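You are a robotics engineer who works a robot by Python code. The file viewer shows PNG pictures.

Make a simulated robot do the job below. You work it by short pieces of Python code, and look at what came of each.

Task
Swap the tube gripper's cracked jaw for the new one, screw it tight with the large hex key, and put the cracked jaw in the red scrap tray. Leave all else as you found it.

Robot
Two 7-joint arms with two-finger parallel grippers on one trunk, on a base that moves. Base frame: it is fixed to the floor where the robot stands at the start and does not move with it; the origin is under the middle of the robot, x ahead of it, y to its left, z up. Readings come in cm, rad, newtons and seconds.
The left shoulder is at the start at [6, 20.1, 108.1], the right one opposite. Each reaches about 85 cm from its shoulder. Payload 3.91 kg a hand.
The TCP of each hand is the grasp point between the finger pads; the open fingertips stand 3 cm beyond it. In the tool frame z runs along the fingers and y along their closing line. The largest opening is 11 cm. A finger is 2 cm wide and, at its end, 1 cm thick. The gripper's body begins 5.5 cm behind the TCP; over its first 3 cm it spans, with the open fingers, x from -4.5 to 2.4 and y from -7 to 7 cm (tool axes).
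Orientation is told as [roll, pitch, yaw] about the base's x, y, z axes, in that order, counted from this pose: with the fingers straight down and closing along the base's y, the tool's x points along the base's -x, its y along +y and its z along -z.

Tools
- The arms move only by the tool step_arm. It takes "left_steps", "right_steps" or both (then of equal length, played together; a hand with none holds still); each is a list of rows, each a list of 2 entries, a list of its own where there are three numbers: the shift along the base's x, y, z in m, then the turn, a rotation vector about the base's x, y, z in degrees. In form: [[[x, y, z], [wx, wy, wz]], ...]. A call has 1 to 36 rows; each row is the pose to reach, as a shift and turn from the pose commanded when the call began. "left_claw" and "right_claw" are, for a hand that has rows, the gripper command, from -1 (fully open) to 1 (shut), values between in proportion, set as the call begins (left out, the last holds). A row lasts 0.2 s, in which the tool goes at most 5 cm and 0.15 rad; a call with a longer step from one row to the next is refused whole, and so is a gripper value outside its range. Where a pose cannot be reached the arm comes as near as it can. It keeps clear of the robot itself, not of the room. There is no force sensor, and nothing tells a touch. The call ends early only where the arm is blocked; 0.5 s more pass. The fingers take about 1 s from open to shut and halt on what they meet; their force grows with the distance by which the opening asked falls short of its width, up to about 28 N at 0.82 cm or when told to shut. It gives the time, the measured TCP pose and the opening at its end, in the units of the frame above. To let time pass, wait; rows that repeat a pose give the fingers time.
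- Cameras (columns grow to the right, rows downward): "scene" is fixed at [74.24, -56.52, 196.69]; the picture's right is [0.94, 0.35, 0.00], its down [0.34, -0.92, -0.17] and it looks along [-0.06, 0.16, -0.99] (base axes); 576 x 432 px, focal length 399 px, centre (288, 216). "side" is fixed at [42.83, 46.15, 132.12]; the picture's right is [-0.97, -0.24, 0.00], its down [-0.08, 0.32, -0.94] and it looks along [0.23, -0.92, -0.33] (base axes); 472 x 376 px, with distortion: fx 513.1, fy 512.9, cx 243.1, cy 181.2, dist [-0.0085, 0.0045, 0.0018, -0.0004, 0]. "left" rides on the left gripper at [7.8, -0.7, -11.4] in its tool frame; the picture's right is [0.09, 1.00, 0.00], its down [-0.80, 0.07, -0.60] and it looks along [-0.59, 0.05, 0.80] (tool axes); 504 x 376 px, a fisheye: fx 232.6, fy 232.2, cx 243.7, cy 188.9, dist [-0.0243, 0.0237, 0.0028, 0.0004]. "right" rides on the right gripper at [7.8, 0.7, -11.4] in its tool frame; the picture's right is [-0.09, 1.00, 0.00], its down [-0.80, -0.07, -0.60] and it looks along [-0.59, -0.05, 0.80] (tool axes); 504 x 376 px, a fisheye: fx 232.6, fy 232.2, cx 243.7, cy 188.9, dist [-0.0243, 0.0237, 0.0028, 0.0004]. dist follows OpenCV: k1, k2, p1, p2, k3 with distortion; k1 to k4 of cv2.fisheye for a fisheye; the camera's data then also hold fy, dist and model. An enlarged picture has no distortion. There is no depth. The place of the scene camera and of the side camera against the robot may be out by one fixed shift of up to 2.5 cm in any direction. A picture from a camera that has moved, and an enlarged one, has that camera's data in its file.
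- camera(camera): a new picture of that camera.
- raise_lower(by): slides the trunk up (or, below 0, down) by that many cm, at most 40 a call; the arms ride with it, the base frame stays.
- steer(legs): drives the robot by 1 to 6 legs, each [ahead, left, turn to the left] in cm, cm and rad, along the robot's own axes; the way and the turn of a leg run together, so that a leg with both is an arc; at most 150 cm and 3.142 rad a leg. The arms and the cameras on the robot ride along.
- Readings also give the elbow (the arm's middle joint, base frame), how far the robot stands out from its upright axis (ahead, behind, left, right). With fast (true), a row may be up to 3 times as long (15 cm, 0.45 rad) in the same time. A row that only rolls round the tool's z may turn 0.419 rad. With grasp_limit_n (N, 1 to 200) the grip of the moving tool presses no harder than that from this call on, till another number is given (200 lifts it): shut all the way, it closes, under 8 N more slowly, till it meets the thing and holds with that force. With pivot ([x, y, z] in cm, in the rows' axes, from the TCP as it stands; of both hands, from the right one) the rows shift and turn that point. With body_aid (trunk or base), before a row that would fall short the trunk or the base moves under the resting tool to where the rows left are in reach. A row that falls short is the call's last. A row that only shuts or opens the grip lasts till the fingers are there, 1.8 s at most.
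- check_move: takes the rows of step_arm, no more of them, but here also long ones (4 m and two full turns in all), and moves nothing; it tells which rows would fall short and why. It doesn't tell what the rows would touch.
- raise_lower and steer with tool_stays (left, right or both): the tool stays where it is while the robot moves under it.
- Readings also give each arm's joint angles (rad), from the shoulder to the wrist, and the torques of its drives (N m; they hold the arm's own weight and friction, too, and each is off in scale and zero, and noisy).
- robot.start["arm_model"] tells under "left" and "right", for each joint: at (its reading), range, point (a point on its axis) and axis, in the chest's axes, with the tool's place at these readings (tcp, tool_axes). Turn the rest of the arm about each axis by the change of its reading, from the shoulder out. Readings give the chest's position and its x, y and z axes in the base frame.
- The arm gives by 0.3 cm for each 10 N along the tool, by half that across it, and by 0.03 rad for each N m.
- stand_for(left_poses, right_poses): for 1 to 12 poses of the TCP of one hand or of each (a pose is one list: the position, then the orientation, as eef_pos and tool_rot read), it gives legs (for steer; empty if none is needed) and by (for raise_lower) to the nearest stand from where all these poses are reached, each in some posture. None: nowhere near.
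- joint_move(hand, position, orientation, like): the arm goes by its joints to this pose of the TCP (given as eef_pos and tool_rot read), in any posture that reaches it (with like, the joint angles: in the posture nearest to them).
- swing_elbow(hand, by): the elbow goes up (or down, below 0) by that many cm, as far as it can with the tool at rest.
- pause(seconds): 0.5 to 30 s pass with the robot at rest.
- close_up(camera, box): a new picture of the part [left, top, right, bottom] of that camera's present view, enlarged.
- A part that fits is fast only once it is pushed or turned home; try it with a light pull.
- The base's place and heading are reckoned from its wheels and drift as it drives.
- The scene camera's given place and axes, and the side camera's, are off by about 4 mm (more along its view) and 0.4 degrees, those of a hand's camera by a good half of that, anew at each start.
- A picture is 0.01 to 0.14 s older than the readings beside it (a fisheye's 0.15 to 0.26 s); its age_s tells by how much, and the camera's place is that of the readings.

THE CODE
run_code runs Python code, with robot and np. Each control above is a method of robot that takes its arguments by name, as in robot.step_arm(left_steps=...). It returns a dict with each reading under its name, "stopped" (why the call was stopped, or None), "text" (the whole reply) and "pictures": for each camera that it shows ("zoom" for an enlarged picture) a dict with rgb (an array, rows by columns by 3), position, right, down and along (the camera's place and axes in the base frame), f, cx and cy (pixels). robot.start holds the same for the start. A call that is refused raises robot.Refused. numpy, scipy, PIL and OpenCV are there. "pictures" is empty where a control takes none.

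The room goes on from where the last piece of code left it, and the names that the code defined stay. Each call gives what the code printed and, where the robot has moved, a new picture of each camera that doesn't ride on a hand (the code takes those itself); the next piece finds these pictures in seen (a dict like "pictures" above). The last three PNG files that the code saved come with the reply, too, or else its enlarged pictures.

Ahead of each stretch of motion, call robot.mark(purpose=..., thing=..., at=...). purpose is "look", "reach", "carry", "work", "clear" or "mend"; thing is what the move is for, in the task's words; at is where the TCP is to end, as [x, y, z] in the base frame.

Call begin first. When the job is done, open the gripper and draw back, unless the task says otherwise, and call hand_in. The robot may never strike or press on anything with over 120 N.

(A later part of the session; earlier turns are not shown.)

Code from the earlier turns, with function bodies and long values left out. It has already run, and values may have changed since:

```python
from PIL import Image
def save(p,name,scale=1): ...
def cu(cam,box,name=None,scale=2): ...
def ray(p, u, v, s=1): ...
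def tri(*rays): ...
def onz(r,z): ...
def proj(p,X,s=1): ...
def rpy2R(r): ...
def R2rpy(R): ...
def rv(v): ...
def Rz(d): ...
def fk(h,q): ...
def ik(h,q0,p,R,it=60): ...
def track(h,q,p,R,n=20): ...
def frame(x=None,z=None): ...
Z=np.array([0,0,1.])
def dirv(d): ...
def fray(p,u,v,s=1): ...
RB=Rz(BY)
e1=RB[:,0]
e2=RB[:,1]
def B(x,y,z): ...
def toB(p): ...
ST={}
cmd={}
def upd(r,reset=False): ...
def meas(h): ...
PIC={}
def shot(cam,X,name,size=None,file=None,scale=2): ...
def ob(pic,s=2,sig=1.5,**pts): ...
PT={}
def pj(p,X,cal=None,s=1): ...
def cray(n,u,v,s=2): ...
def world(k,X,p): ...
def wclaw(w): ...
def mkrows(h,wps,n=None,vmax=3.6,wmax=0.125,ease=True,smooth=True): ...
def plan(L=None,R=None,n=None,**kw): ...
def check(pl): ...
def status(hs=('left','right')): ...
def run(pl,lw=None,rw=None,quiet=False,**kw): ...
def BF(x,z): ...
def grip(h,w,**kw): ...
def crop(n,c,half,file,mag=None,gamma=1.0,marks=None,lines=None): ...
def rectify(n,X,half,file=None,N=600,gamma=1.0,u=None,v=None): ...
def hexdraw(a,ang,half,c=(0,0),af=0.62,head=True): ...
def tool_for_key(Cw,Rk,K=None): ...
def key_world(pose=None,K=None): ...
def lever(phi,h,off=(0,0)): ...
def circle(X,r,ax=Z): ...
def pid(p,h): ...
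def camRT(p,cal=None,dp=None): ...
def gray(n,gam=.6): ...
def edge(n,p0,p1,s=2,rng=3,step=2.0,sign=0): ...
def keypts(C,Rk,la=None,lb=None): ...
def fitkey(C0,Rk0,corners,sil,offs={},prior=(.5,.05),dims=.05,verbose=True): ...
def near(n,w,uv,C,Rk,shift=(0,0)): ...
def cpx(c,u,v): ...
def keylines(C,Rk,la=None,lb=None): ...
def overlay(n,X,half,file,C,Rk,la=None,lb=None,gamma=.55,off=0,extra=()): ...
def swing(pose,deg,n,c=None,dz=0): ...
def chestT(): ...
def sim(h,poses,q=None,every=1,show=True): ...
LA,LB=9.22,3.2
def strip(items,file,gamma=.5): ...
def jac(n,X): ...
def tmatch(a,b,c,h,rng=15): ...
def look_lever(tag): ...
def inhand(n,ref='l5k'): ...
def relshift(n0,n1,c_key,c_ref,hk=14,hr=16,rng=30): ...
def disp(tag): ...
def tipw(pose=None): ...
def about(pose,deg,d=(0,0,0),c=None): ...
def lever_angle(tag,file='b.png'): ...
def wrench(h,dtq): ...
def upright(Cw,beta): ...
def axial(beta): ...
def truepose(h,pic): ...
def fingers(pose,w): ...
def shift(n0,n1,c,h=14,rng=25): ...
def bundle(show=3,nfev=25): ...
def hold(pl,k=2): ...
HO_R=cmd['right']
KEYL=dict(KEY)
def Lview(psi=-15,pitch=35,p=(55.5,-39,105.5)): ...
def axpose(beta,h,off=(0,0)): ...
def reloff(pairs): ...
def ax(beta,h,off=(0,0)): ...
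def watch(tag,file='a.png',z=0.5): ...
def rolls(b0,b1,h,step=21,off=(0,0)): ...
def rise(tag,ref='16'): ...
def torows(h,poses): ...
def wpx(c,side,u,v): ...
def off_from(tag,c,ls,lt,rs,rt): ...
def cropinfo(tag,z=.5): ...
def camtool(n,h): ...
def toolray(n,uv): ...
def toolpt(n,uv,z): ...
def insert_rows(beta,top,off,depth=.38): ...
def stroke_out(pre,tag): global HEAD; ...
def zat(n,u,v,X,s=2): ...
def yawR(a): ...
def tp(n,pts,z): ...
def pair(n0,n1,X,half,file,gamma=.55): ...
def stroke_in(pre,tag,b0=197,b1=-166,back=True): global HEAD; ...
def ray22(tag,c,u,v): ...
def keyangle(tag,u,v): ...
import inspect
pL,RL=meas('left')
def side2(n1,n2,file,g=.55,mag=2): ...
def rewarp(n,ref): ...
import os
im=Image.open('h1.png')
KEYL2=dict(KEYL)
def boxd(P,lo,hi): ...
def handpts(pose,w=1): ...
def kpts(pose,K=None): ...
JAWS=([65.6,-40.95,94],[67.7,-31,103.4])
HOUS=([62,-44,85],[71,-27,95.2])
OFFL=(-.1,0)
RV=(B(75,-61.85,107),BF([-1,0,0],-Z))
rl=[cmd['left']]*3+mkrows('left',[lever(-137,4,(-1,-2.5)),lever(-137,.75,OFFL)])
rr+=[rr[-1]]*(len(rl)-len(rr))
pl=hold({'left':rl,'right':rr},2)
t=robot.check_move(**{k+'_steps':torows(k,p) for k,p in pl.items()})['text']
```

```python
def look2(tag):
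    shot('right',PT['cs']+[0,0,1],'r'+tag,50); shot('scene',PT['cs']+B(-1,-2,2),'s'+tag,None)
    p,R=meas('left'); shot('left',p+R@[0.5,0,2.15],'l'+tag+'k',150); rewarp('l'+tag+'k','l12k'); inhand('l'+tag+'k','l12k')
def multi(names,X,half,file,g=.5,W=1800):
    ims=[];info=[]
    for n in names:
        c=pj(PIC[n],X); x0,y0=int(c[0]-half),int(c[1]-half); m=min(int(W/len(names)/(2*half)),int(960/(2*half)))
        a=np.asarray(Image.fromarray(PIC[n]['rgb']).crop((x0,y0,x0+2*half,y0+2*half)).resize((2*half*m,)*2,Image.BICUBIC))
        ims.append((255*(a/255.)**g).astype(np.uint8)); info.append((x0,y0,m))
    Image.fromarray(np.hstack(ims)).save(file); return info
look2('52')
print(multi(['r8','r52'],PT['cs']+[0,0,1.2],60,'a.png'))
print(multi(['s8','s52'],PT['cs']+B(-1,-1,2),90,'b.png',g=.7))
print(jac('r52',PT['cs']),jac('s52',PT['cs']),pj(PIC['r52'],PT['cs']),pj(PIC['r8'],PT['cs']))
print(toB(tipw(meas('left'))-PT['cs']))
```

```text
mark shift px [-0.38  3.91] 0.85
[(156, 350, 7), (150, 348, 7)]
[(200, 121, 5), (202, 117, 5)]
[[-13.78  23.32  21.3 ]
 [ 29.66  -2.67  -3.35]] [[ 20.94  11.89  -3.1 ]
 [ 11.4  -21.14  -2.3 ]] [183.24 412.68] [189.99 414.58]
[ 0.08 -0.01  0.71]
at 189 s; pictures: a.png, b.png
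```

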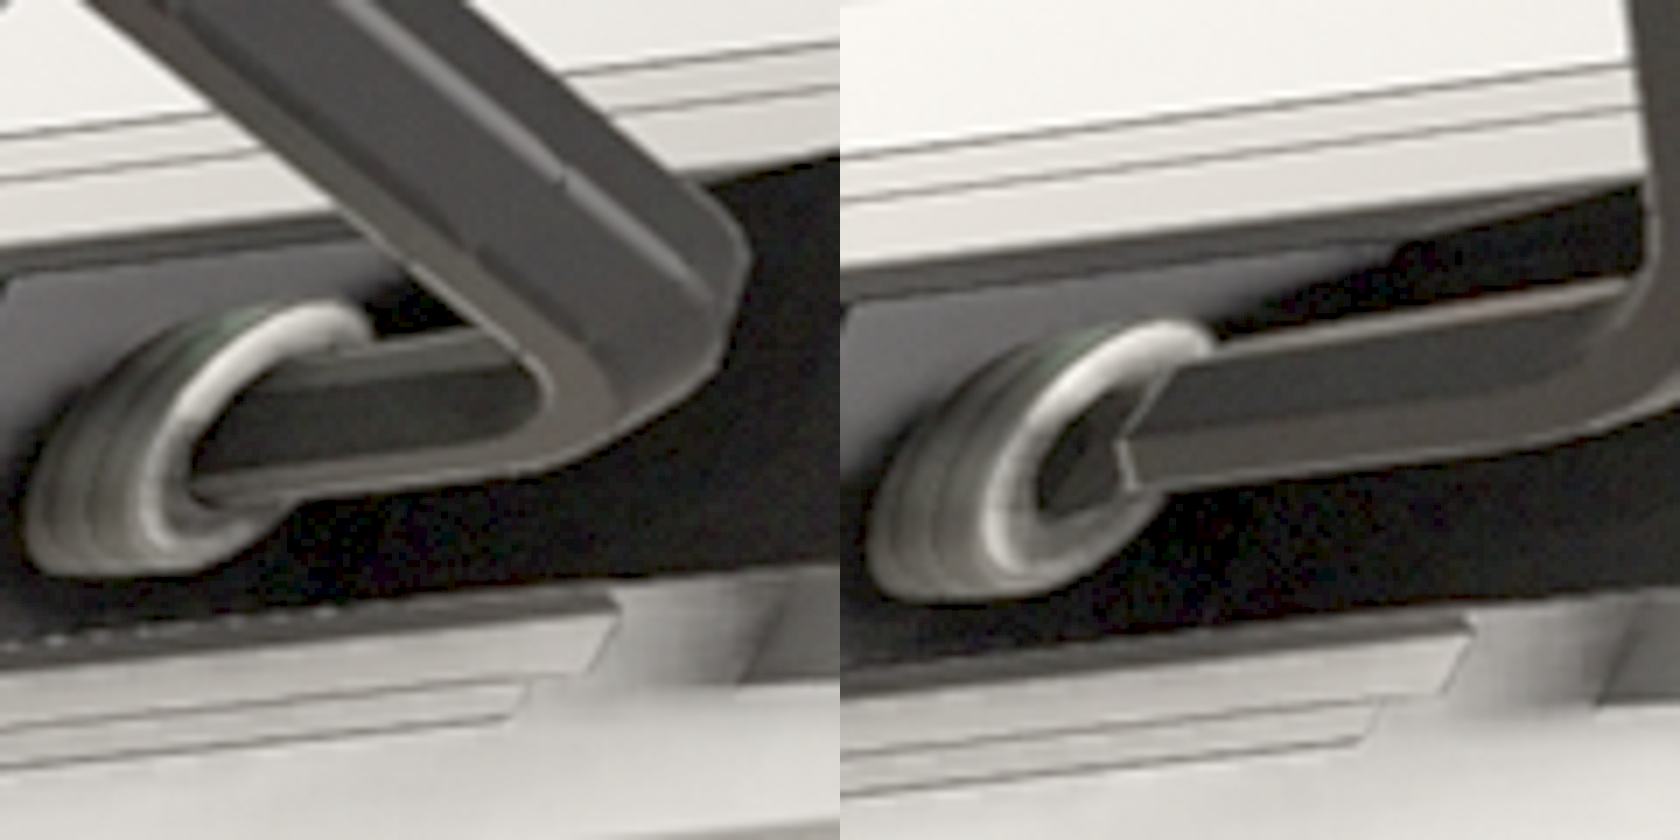

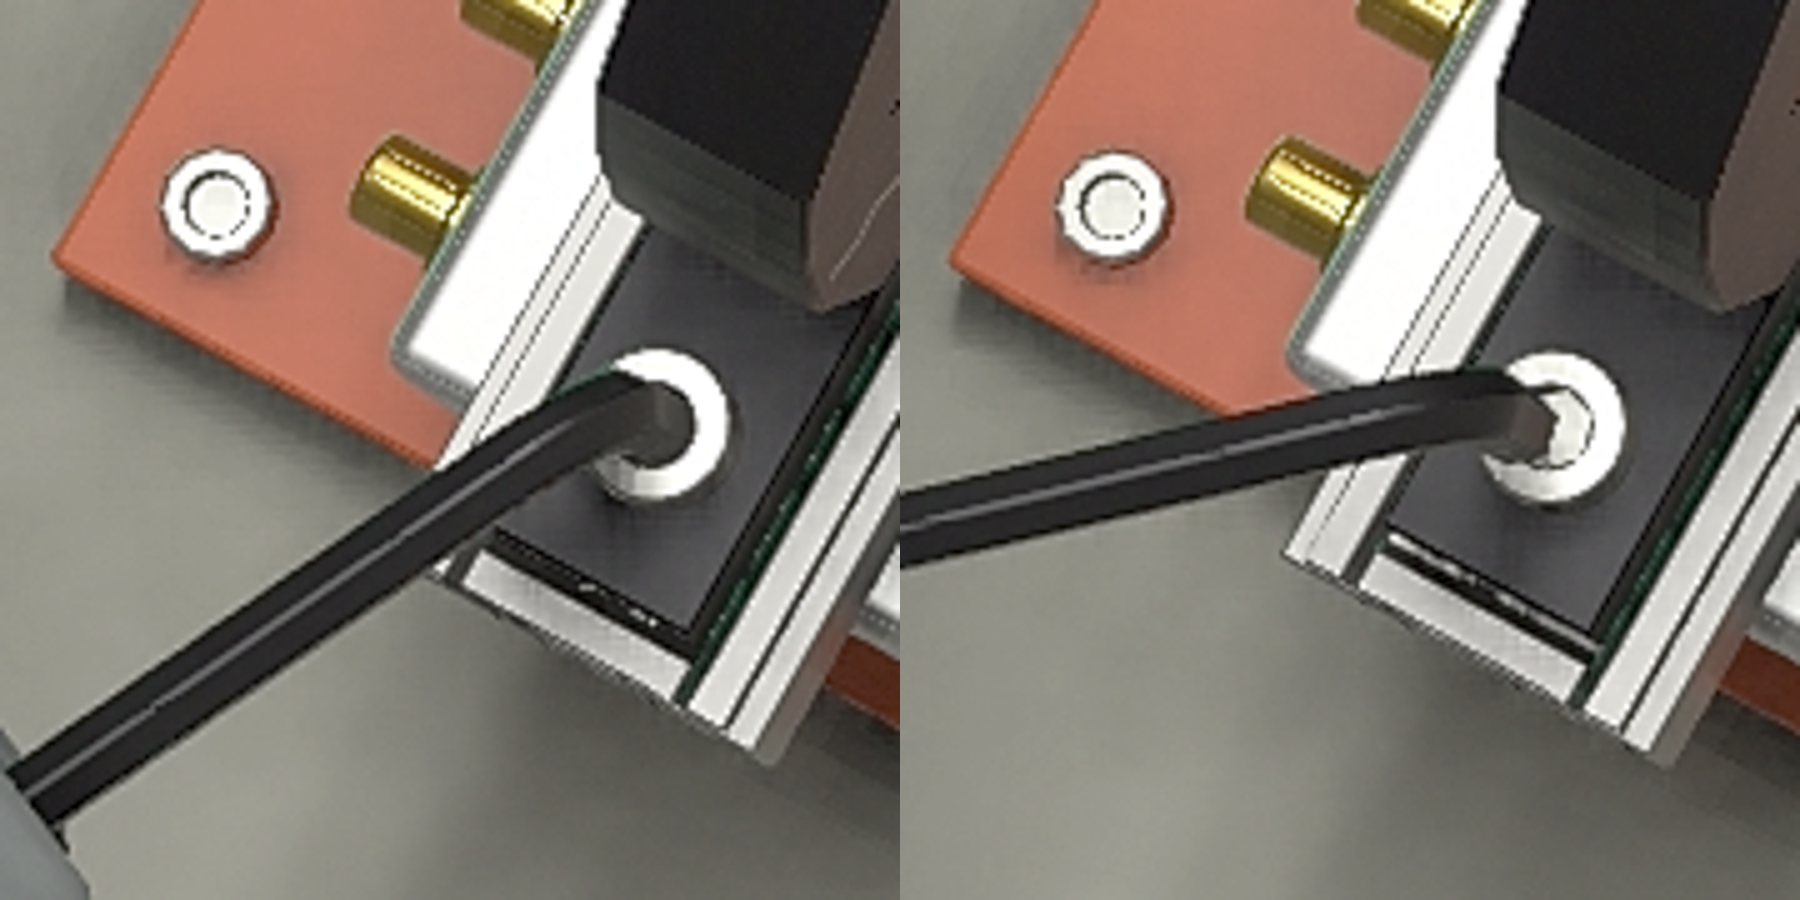

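```python
def ring(c,r,n=40):
    t=np.linspace(0,2*np.pi,n); return c+r*(np.cos(t)[:,None]*e1+np.sin(t)[:,None]*e2)
def ov2(tag,C,Rk,offr=0,offs=0,file='a.png',hexa=43):
    ims=[]
    hx=np.array([PT['cs']+.36*(RB@dirv(hexa+60*i)) for i in range(7)])
    for n,X,half,g,off in(('r'+tag,PT['cs']+[0,0,1.2],56,.5,offr),('s'+tag,PT['cs']+B(-.6,-.3,1),45,.7,offs)):
        print(n,overlay(n,X,half,'x.png',C,Rk,gamma=g,off=off,extra=[ring(PT['cs'],.6),hx])); ims.append(np.asarray(Image.open('x.png'))[:896,:896])
    os.remove('x.png'); Image.fromarray(np.hstack(ims)).save(file)
C,Rk=key_world(meas('left'))
ov2('52',C,Rk)
```

```text
r52 (154, 352, 8)
s52 (267, 154, 10)
at 189 s; pictures: a.png
```

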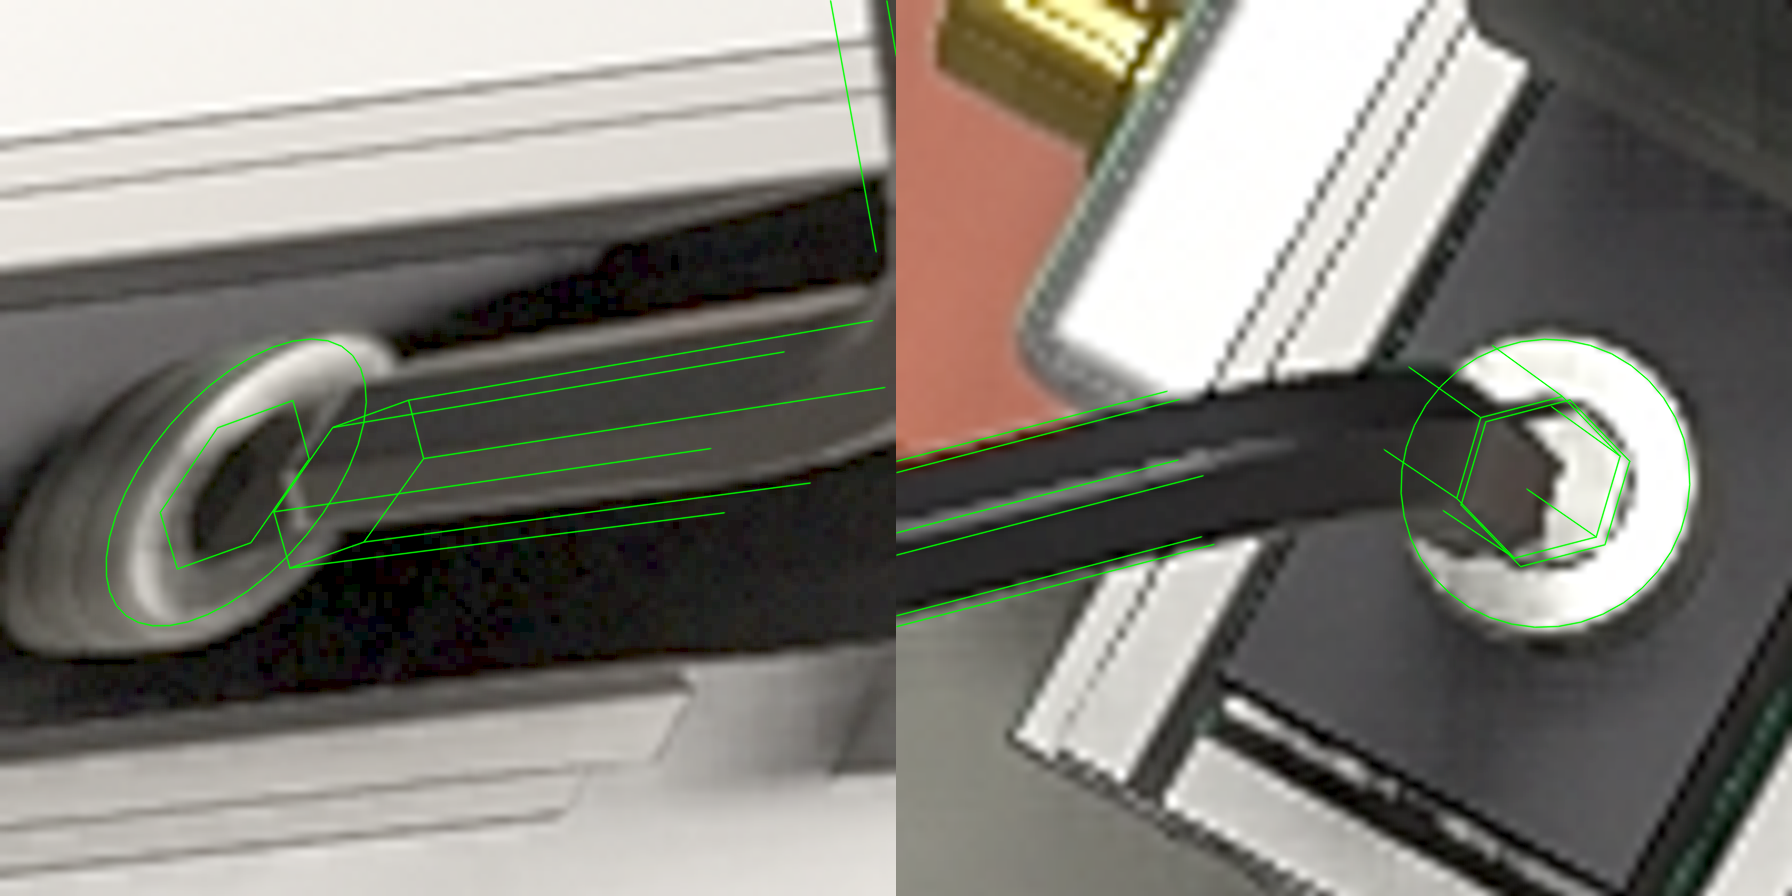

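```python
OFFL=(.02,.14)
P=lever(-137,-.36,OFFL)
robot.mark(purpose='work',thing='large hex key, short arm into the screw of the new jaw',at=[float(v) for v in P[0]])
rows=[lever(-137,.55,OFFL),lever(-137,.25,OFFL),lever(-137,-.05,OFFL),P,P,P]
run({'left':rows}); TQa=np.array(ST['left_joint torques'])
look2('53')
C,Rk=key_world(meas('left')); print(toB(tipw(meas('left'))-PT['cs']))
print(multi(['r8','r53'],PT['cs']+[0,0,1.2],60,'b.png'))
ov2('53',C+B(-.2,-.13,-.04),Rk,offr=np.array([22,-3])/8,offs=np.array([.6,.2]))
```

```text
left B [ 60.58 -45.39 101.21] err [0.15 0.04 0.23] rot err deg [ 0.47 -0.66 -0.16] w 0.49
   q [ 0.11  1.48  1.31  2.01 -2.46  1.17  2.8 ] tq [ -3.99 -12.28   3.38  -1.81   0.25   0.19   0.32] elbow [ 57.66  -2.86 109.74]
   t 190.0 chest [ 14.38 -29.82 108.07] stopped None
mark shift px [-1.69  4.41] 0.83
[ 0.22  0.2  -0.04]
[(156, 350, 7), (151, 348, 7)]
r53 (155, 353, 8)
s53 (267, 154, 10)
at 190 s; pictures: scene, side, b.png, a.png
```

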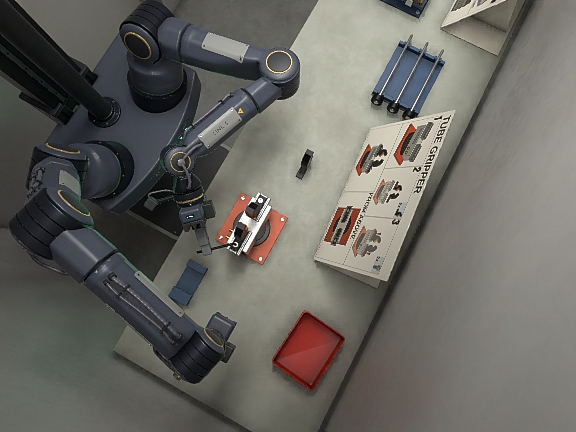

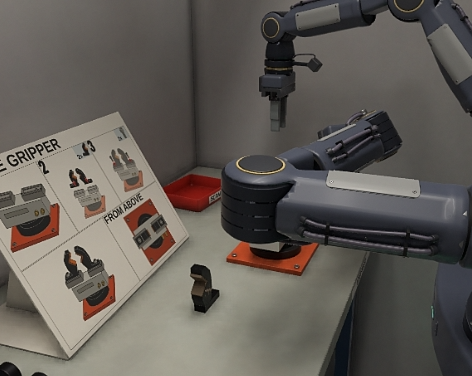

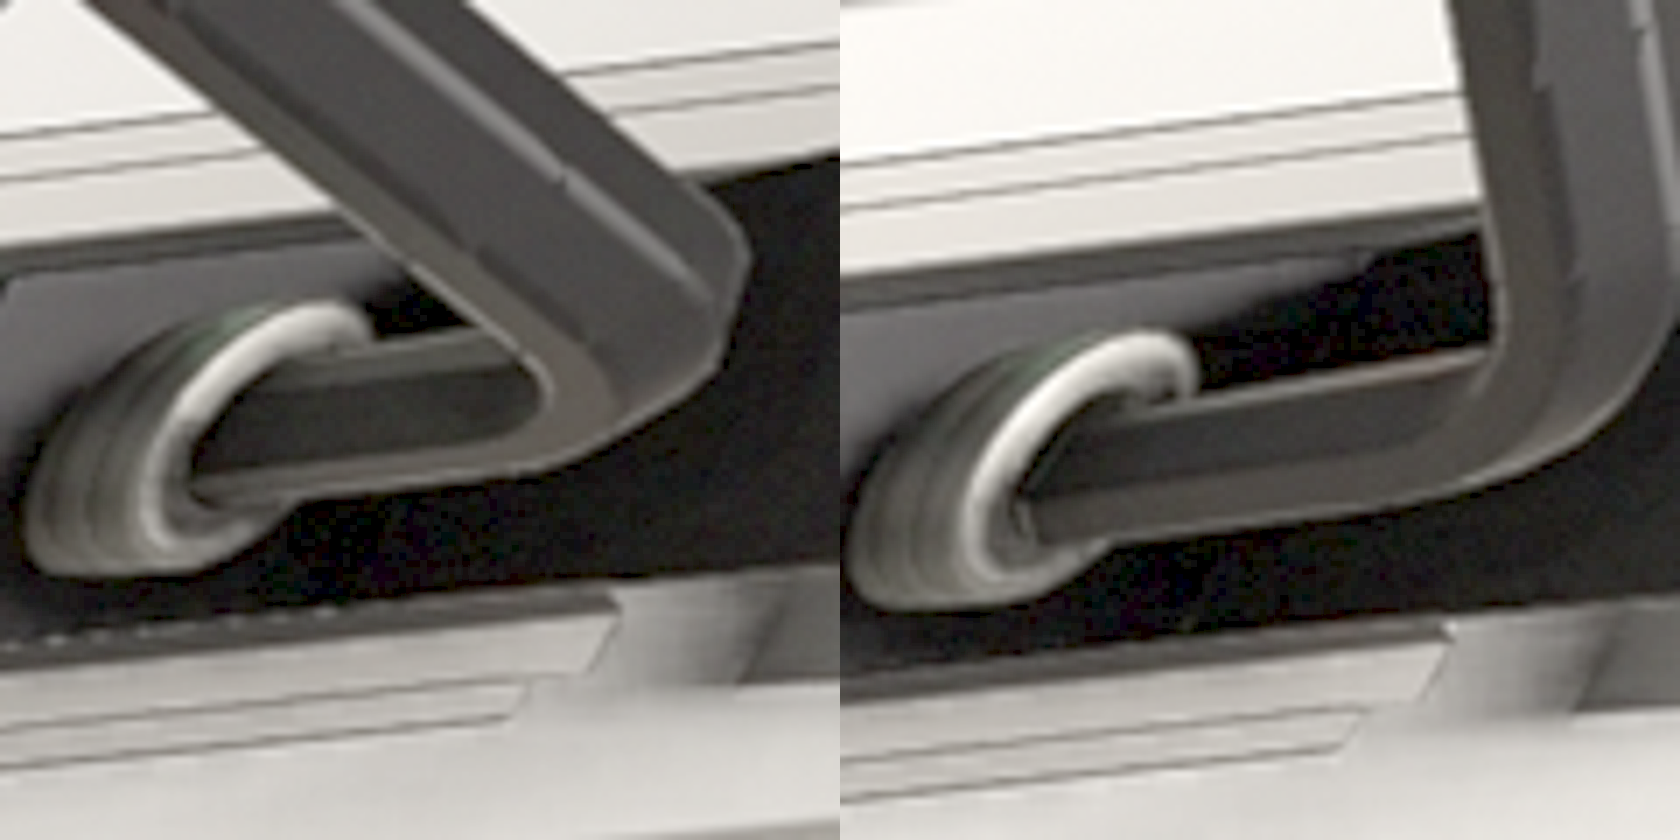

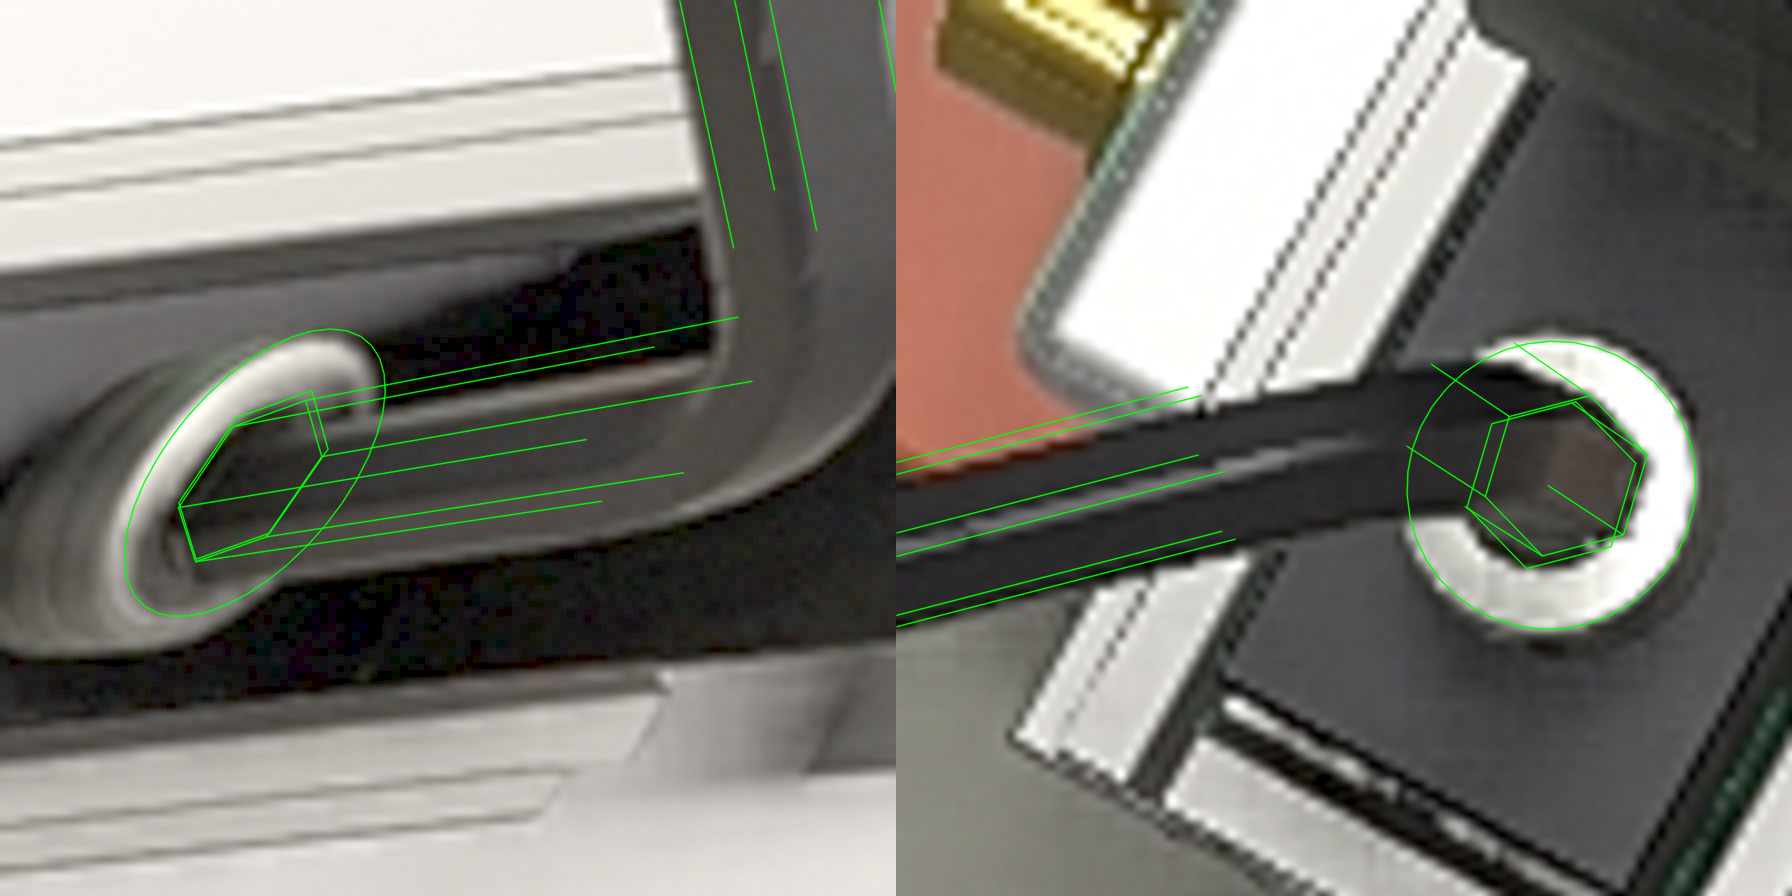

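```python
OFFL=(-.09,.11)
P=lever(-137,-.36,OFFL)
rows=[lever(-137,.05,OFFL),lever(-137,.05,OFFL),lever(-137,-.15,OFFL),P,P,P]
run({'left':rows}); TQa=np.array(ST['left_joint torques'])
look2('54')
C,Rk=key_world(meas('left')); print(toB(tipw(meas('left'))-PT['cs']))
print(multi(['r8','r54'],PT['cs']+[0,0,1.2],60,'b.png'))
ov2('54',C+B(-.13,-.13,-.04),Rk,offr=np.array([22,-3])/8,offs=np.array([.6,.2]))
```

```text
left B [ 60.51 -45.46 101.23] err [ 0.18 -0.    0.25] rot err deg [ 0.55 -0.58 -0.16] w 0.49
   q [ 0.11  1.48  1.31  2.01 -2.46  1.18  2.81] tq [ -4.36 -12.1    3.3   -1.56   0.27   0.02   0.36] elbow [ 57.66  -2.86 109.74]
   t 191.3 chest [ 14.38 -29.82 108.07] stopped None
mark shift px [-1.89  4.79] 0.84
[ 0.15  0.13 -0.02]
[(156, 350, 7), (151, 348, 7)]
r54 (155, 352, 8)
s54 (267, 154, 10)
at 191 s; pictures: scene, side, b.png, a.png
```

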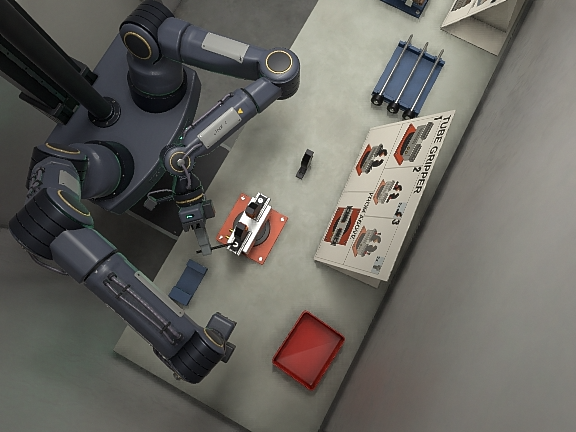

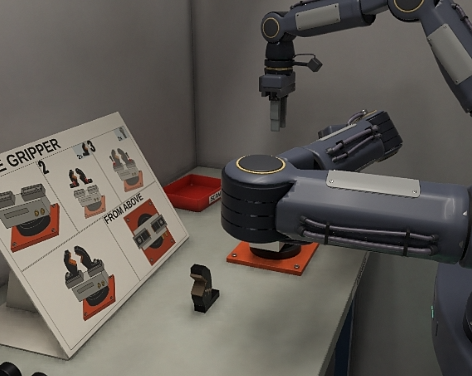

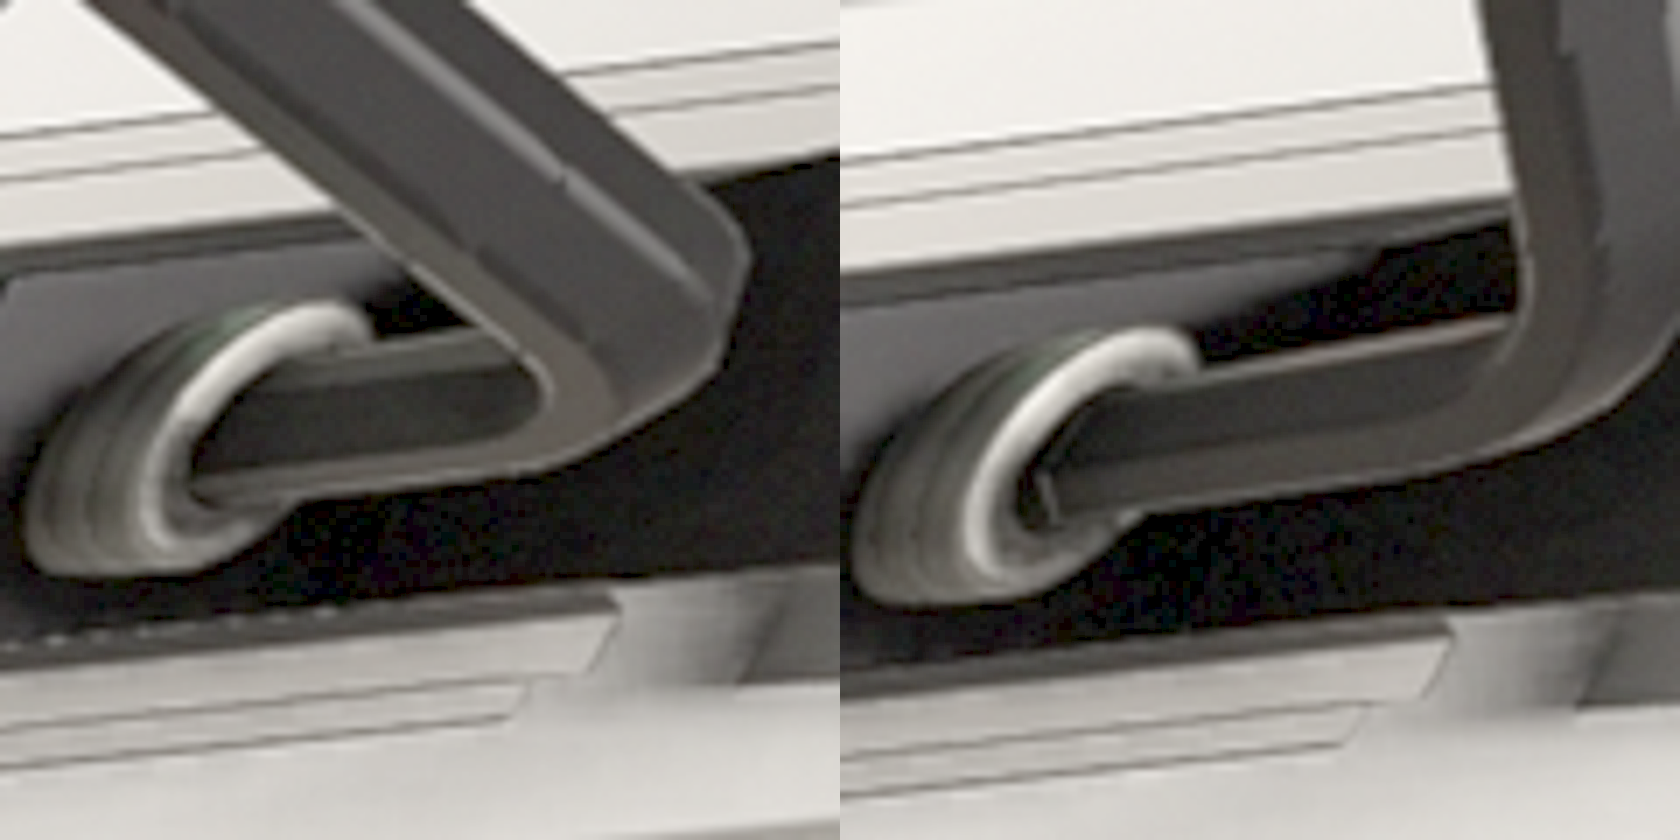

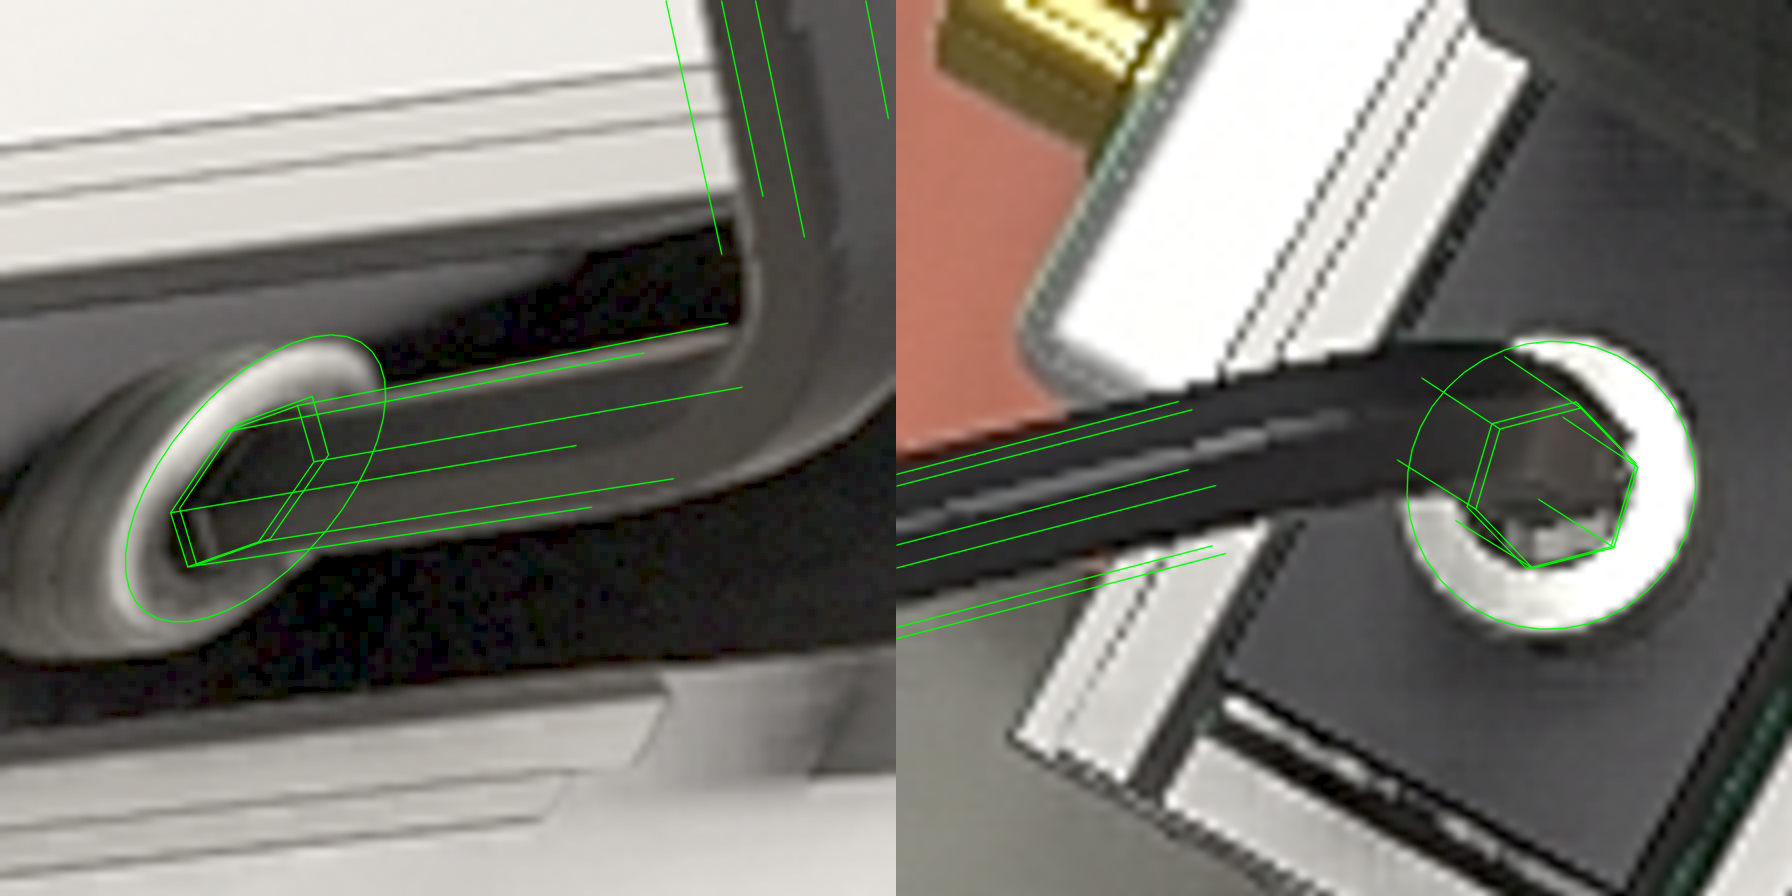

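```python
O0=np.array(OFFL); OFFL=(-.08,-.03); O1=np.array(OFFL)
P=lever(-137,-.36,OFFL)
rows=[lever(-137,-.12,O0*.6+O1*.4),lever(-137,-.12,O1),lever(-137,-.15,O1),lever(-137,-.25,O1),P,P,P]
run({'left':rows}); TQa=np.array(ST['left_joint torques'])
look2('55')
C,Rk=key_world(meas('left')); print(toB(tipw(meas('left'))-PT['cs']))
print(multi(['r8','r55'],PT['cs']+[0,0,1.2],60,'b.png'))
ov2('55',C+B(-.13,-.03,-.04),Rk,offr=np.array([22,-3])/8,offs=np.array([.6,.2]))
```

```text
left B [ 60.59 -45.52 100.99] err [0.26 0.08 0.01] rot err deg [ 0.37  0.04 -0.11] w 0.49
   q [ 0.1   1.49  1.31  2.01 -2.45  1.17  2.81] tq [ -5.66 -13.33   5.88  -0.81  -0.67  -0.55   0.13] elbow [ 57.78  -2.71 109.47]
   t 192.8 chest [ 14.43 -29.82 108.06] stopped None
mark shift px [-0.95  4.81] 0.84
[ 0.19  0.07 -0.34]
[(156, 350, 7), (150, 348, 7)]
r55 (155, 352, 8)
s55 (267, 154, 10)
at 193 s; pictures: scene, side, b.png, a.png
```

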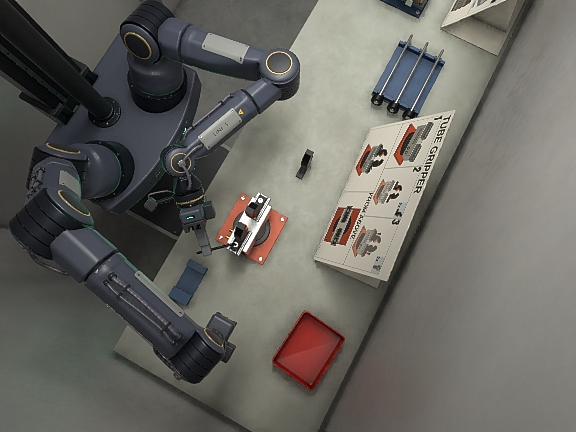

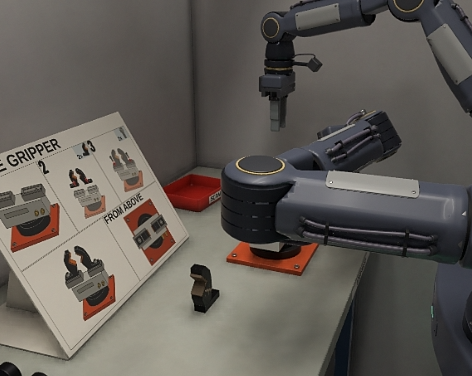

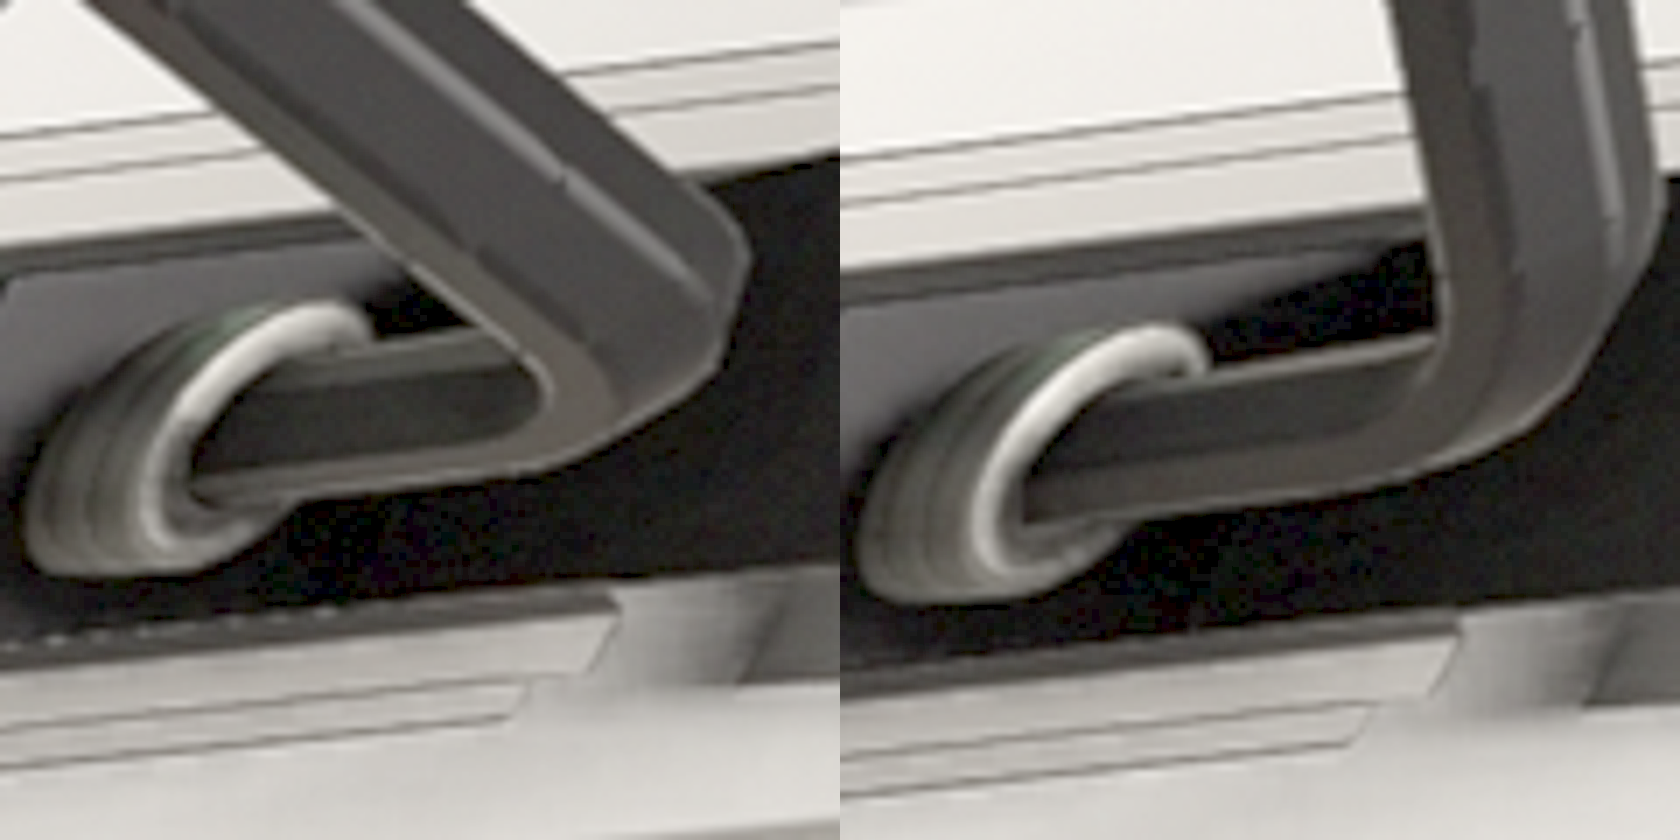

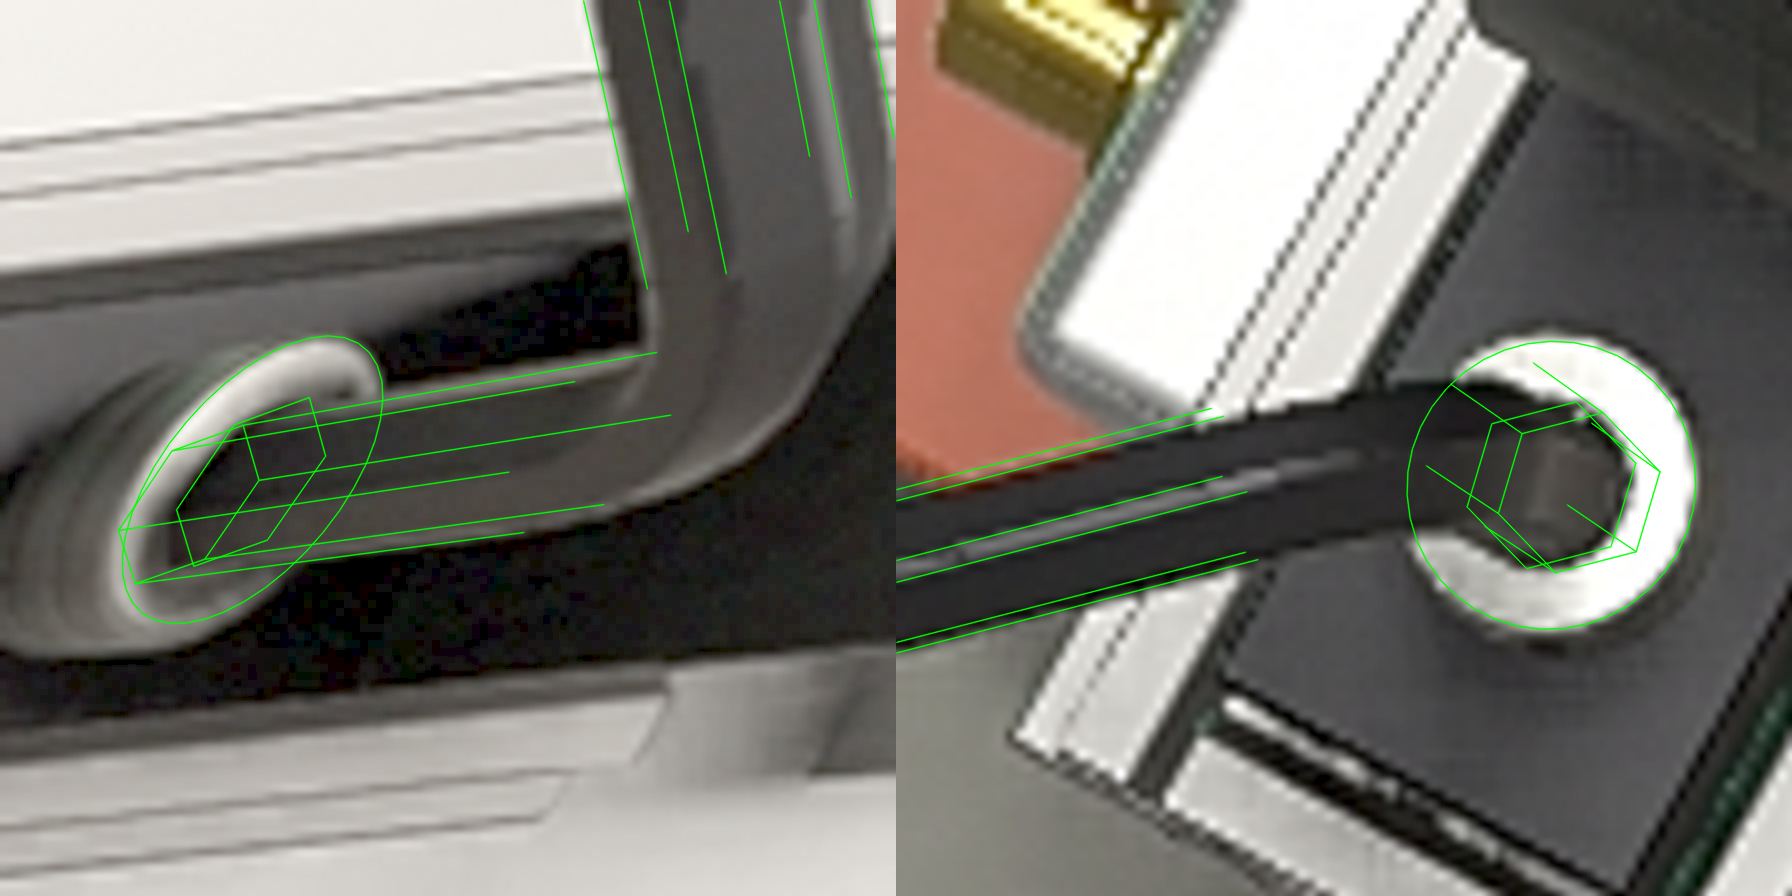

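```python
PIN2=cmd['left']; AX2=tipw(PIN2)+B(-.13,-.03,0)
def lev(ph,h=-.46,lead=0,off=(0,0)):
    t=dirv(ph-90)*lead
    return about(PIN2,ph+137,(t[0]+off[0],t[1]+off[1],h+.36),AX2)
rows=[lev(-137.5,-.45),lev(-140,lead=.03),lev(-144,lead=.08),lev(-149,lead=.1),lev(-154,lead=.1),lev(-158.5,lead=.1),lev(-161.5,lead=.1),lev(-163,lead=.1)]
pl=hold({'left':rows},1)
t=robot.check_move(**{k+'_steps':torows(k,p) for k,p in pl.items()})['text']; print(t)
if 'every row is in reach' in t:
    robot.mark(purpose='work',thing='screw of the new jaw, pulled tight with the large hex key',at=[float(v) for v in rows[-1][0]])
    run(pl); TQb=np.array(ST['left_joint torques'])
    look2('56')
    C,Rk=key_world(meas('left')); print(toB(tipw(meas('left'))-PT['cs']),np.degrees(np.arctan2(*toB(Rk[:,0])[1::-1])))
    print(multi(['r55','r56'],PT['cs']+[0,0,1.2],60,'b.png'))
    a=rectify('s56',PT['cs']+[0,0,LB-.45],10,N=900,gamma=.7); b_=rectify('s55',PT['cs']+[0,0,LB-.45],10,N=900,gamma=.7); Image.fromarray(np.hstack([b_,a])).save('a.png')
```

```text
every row is in reach
left B [ 59.87 -42.61 100.95] err [ 0.37 -0.11  0.07] rot err deg [-0.28  0.15  0.34] w 0.49
   q [ 0.34  1.34  1.28  2.   -1.99  0.6   2.2 ] tq [ -5.67 -14.13   6.26   0.8   -0.01  -0.71  -0.21] elbow [ 55.32   5.56 111.27]
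   t 194.7 chest [ 14.51 -29.93 108.09] stopped None
mark shift px [0.87 5.5 ] 0.83
[ 0.25 -0.08 -0.41] -162.66078793936757
[(150, 348, 7), (151, 348, 7)]
at 195 s; pictures: scene, side, b.png, a.png
```

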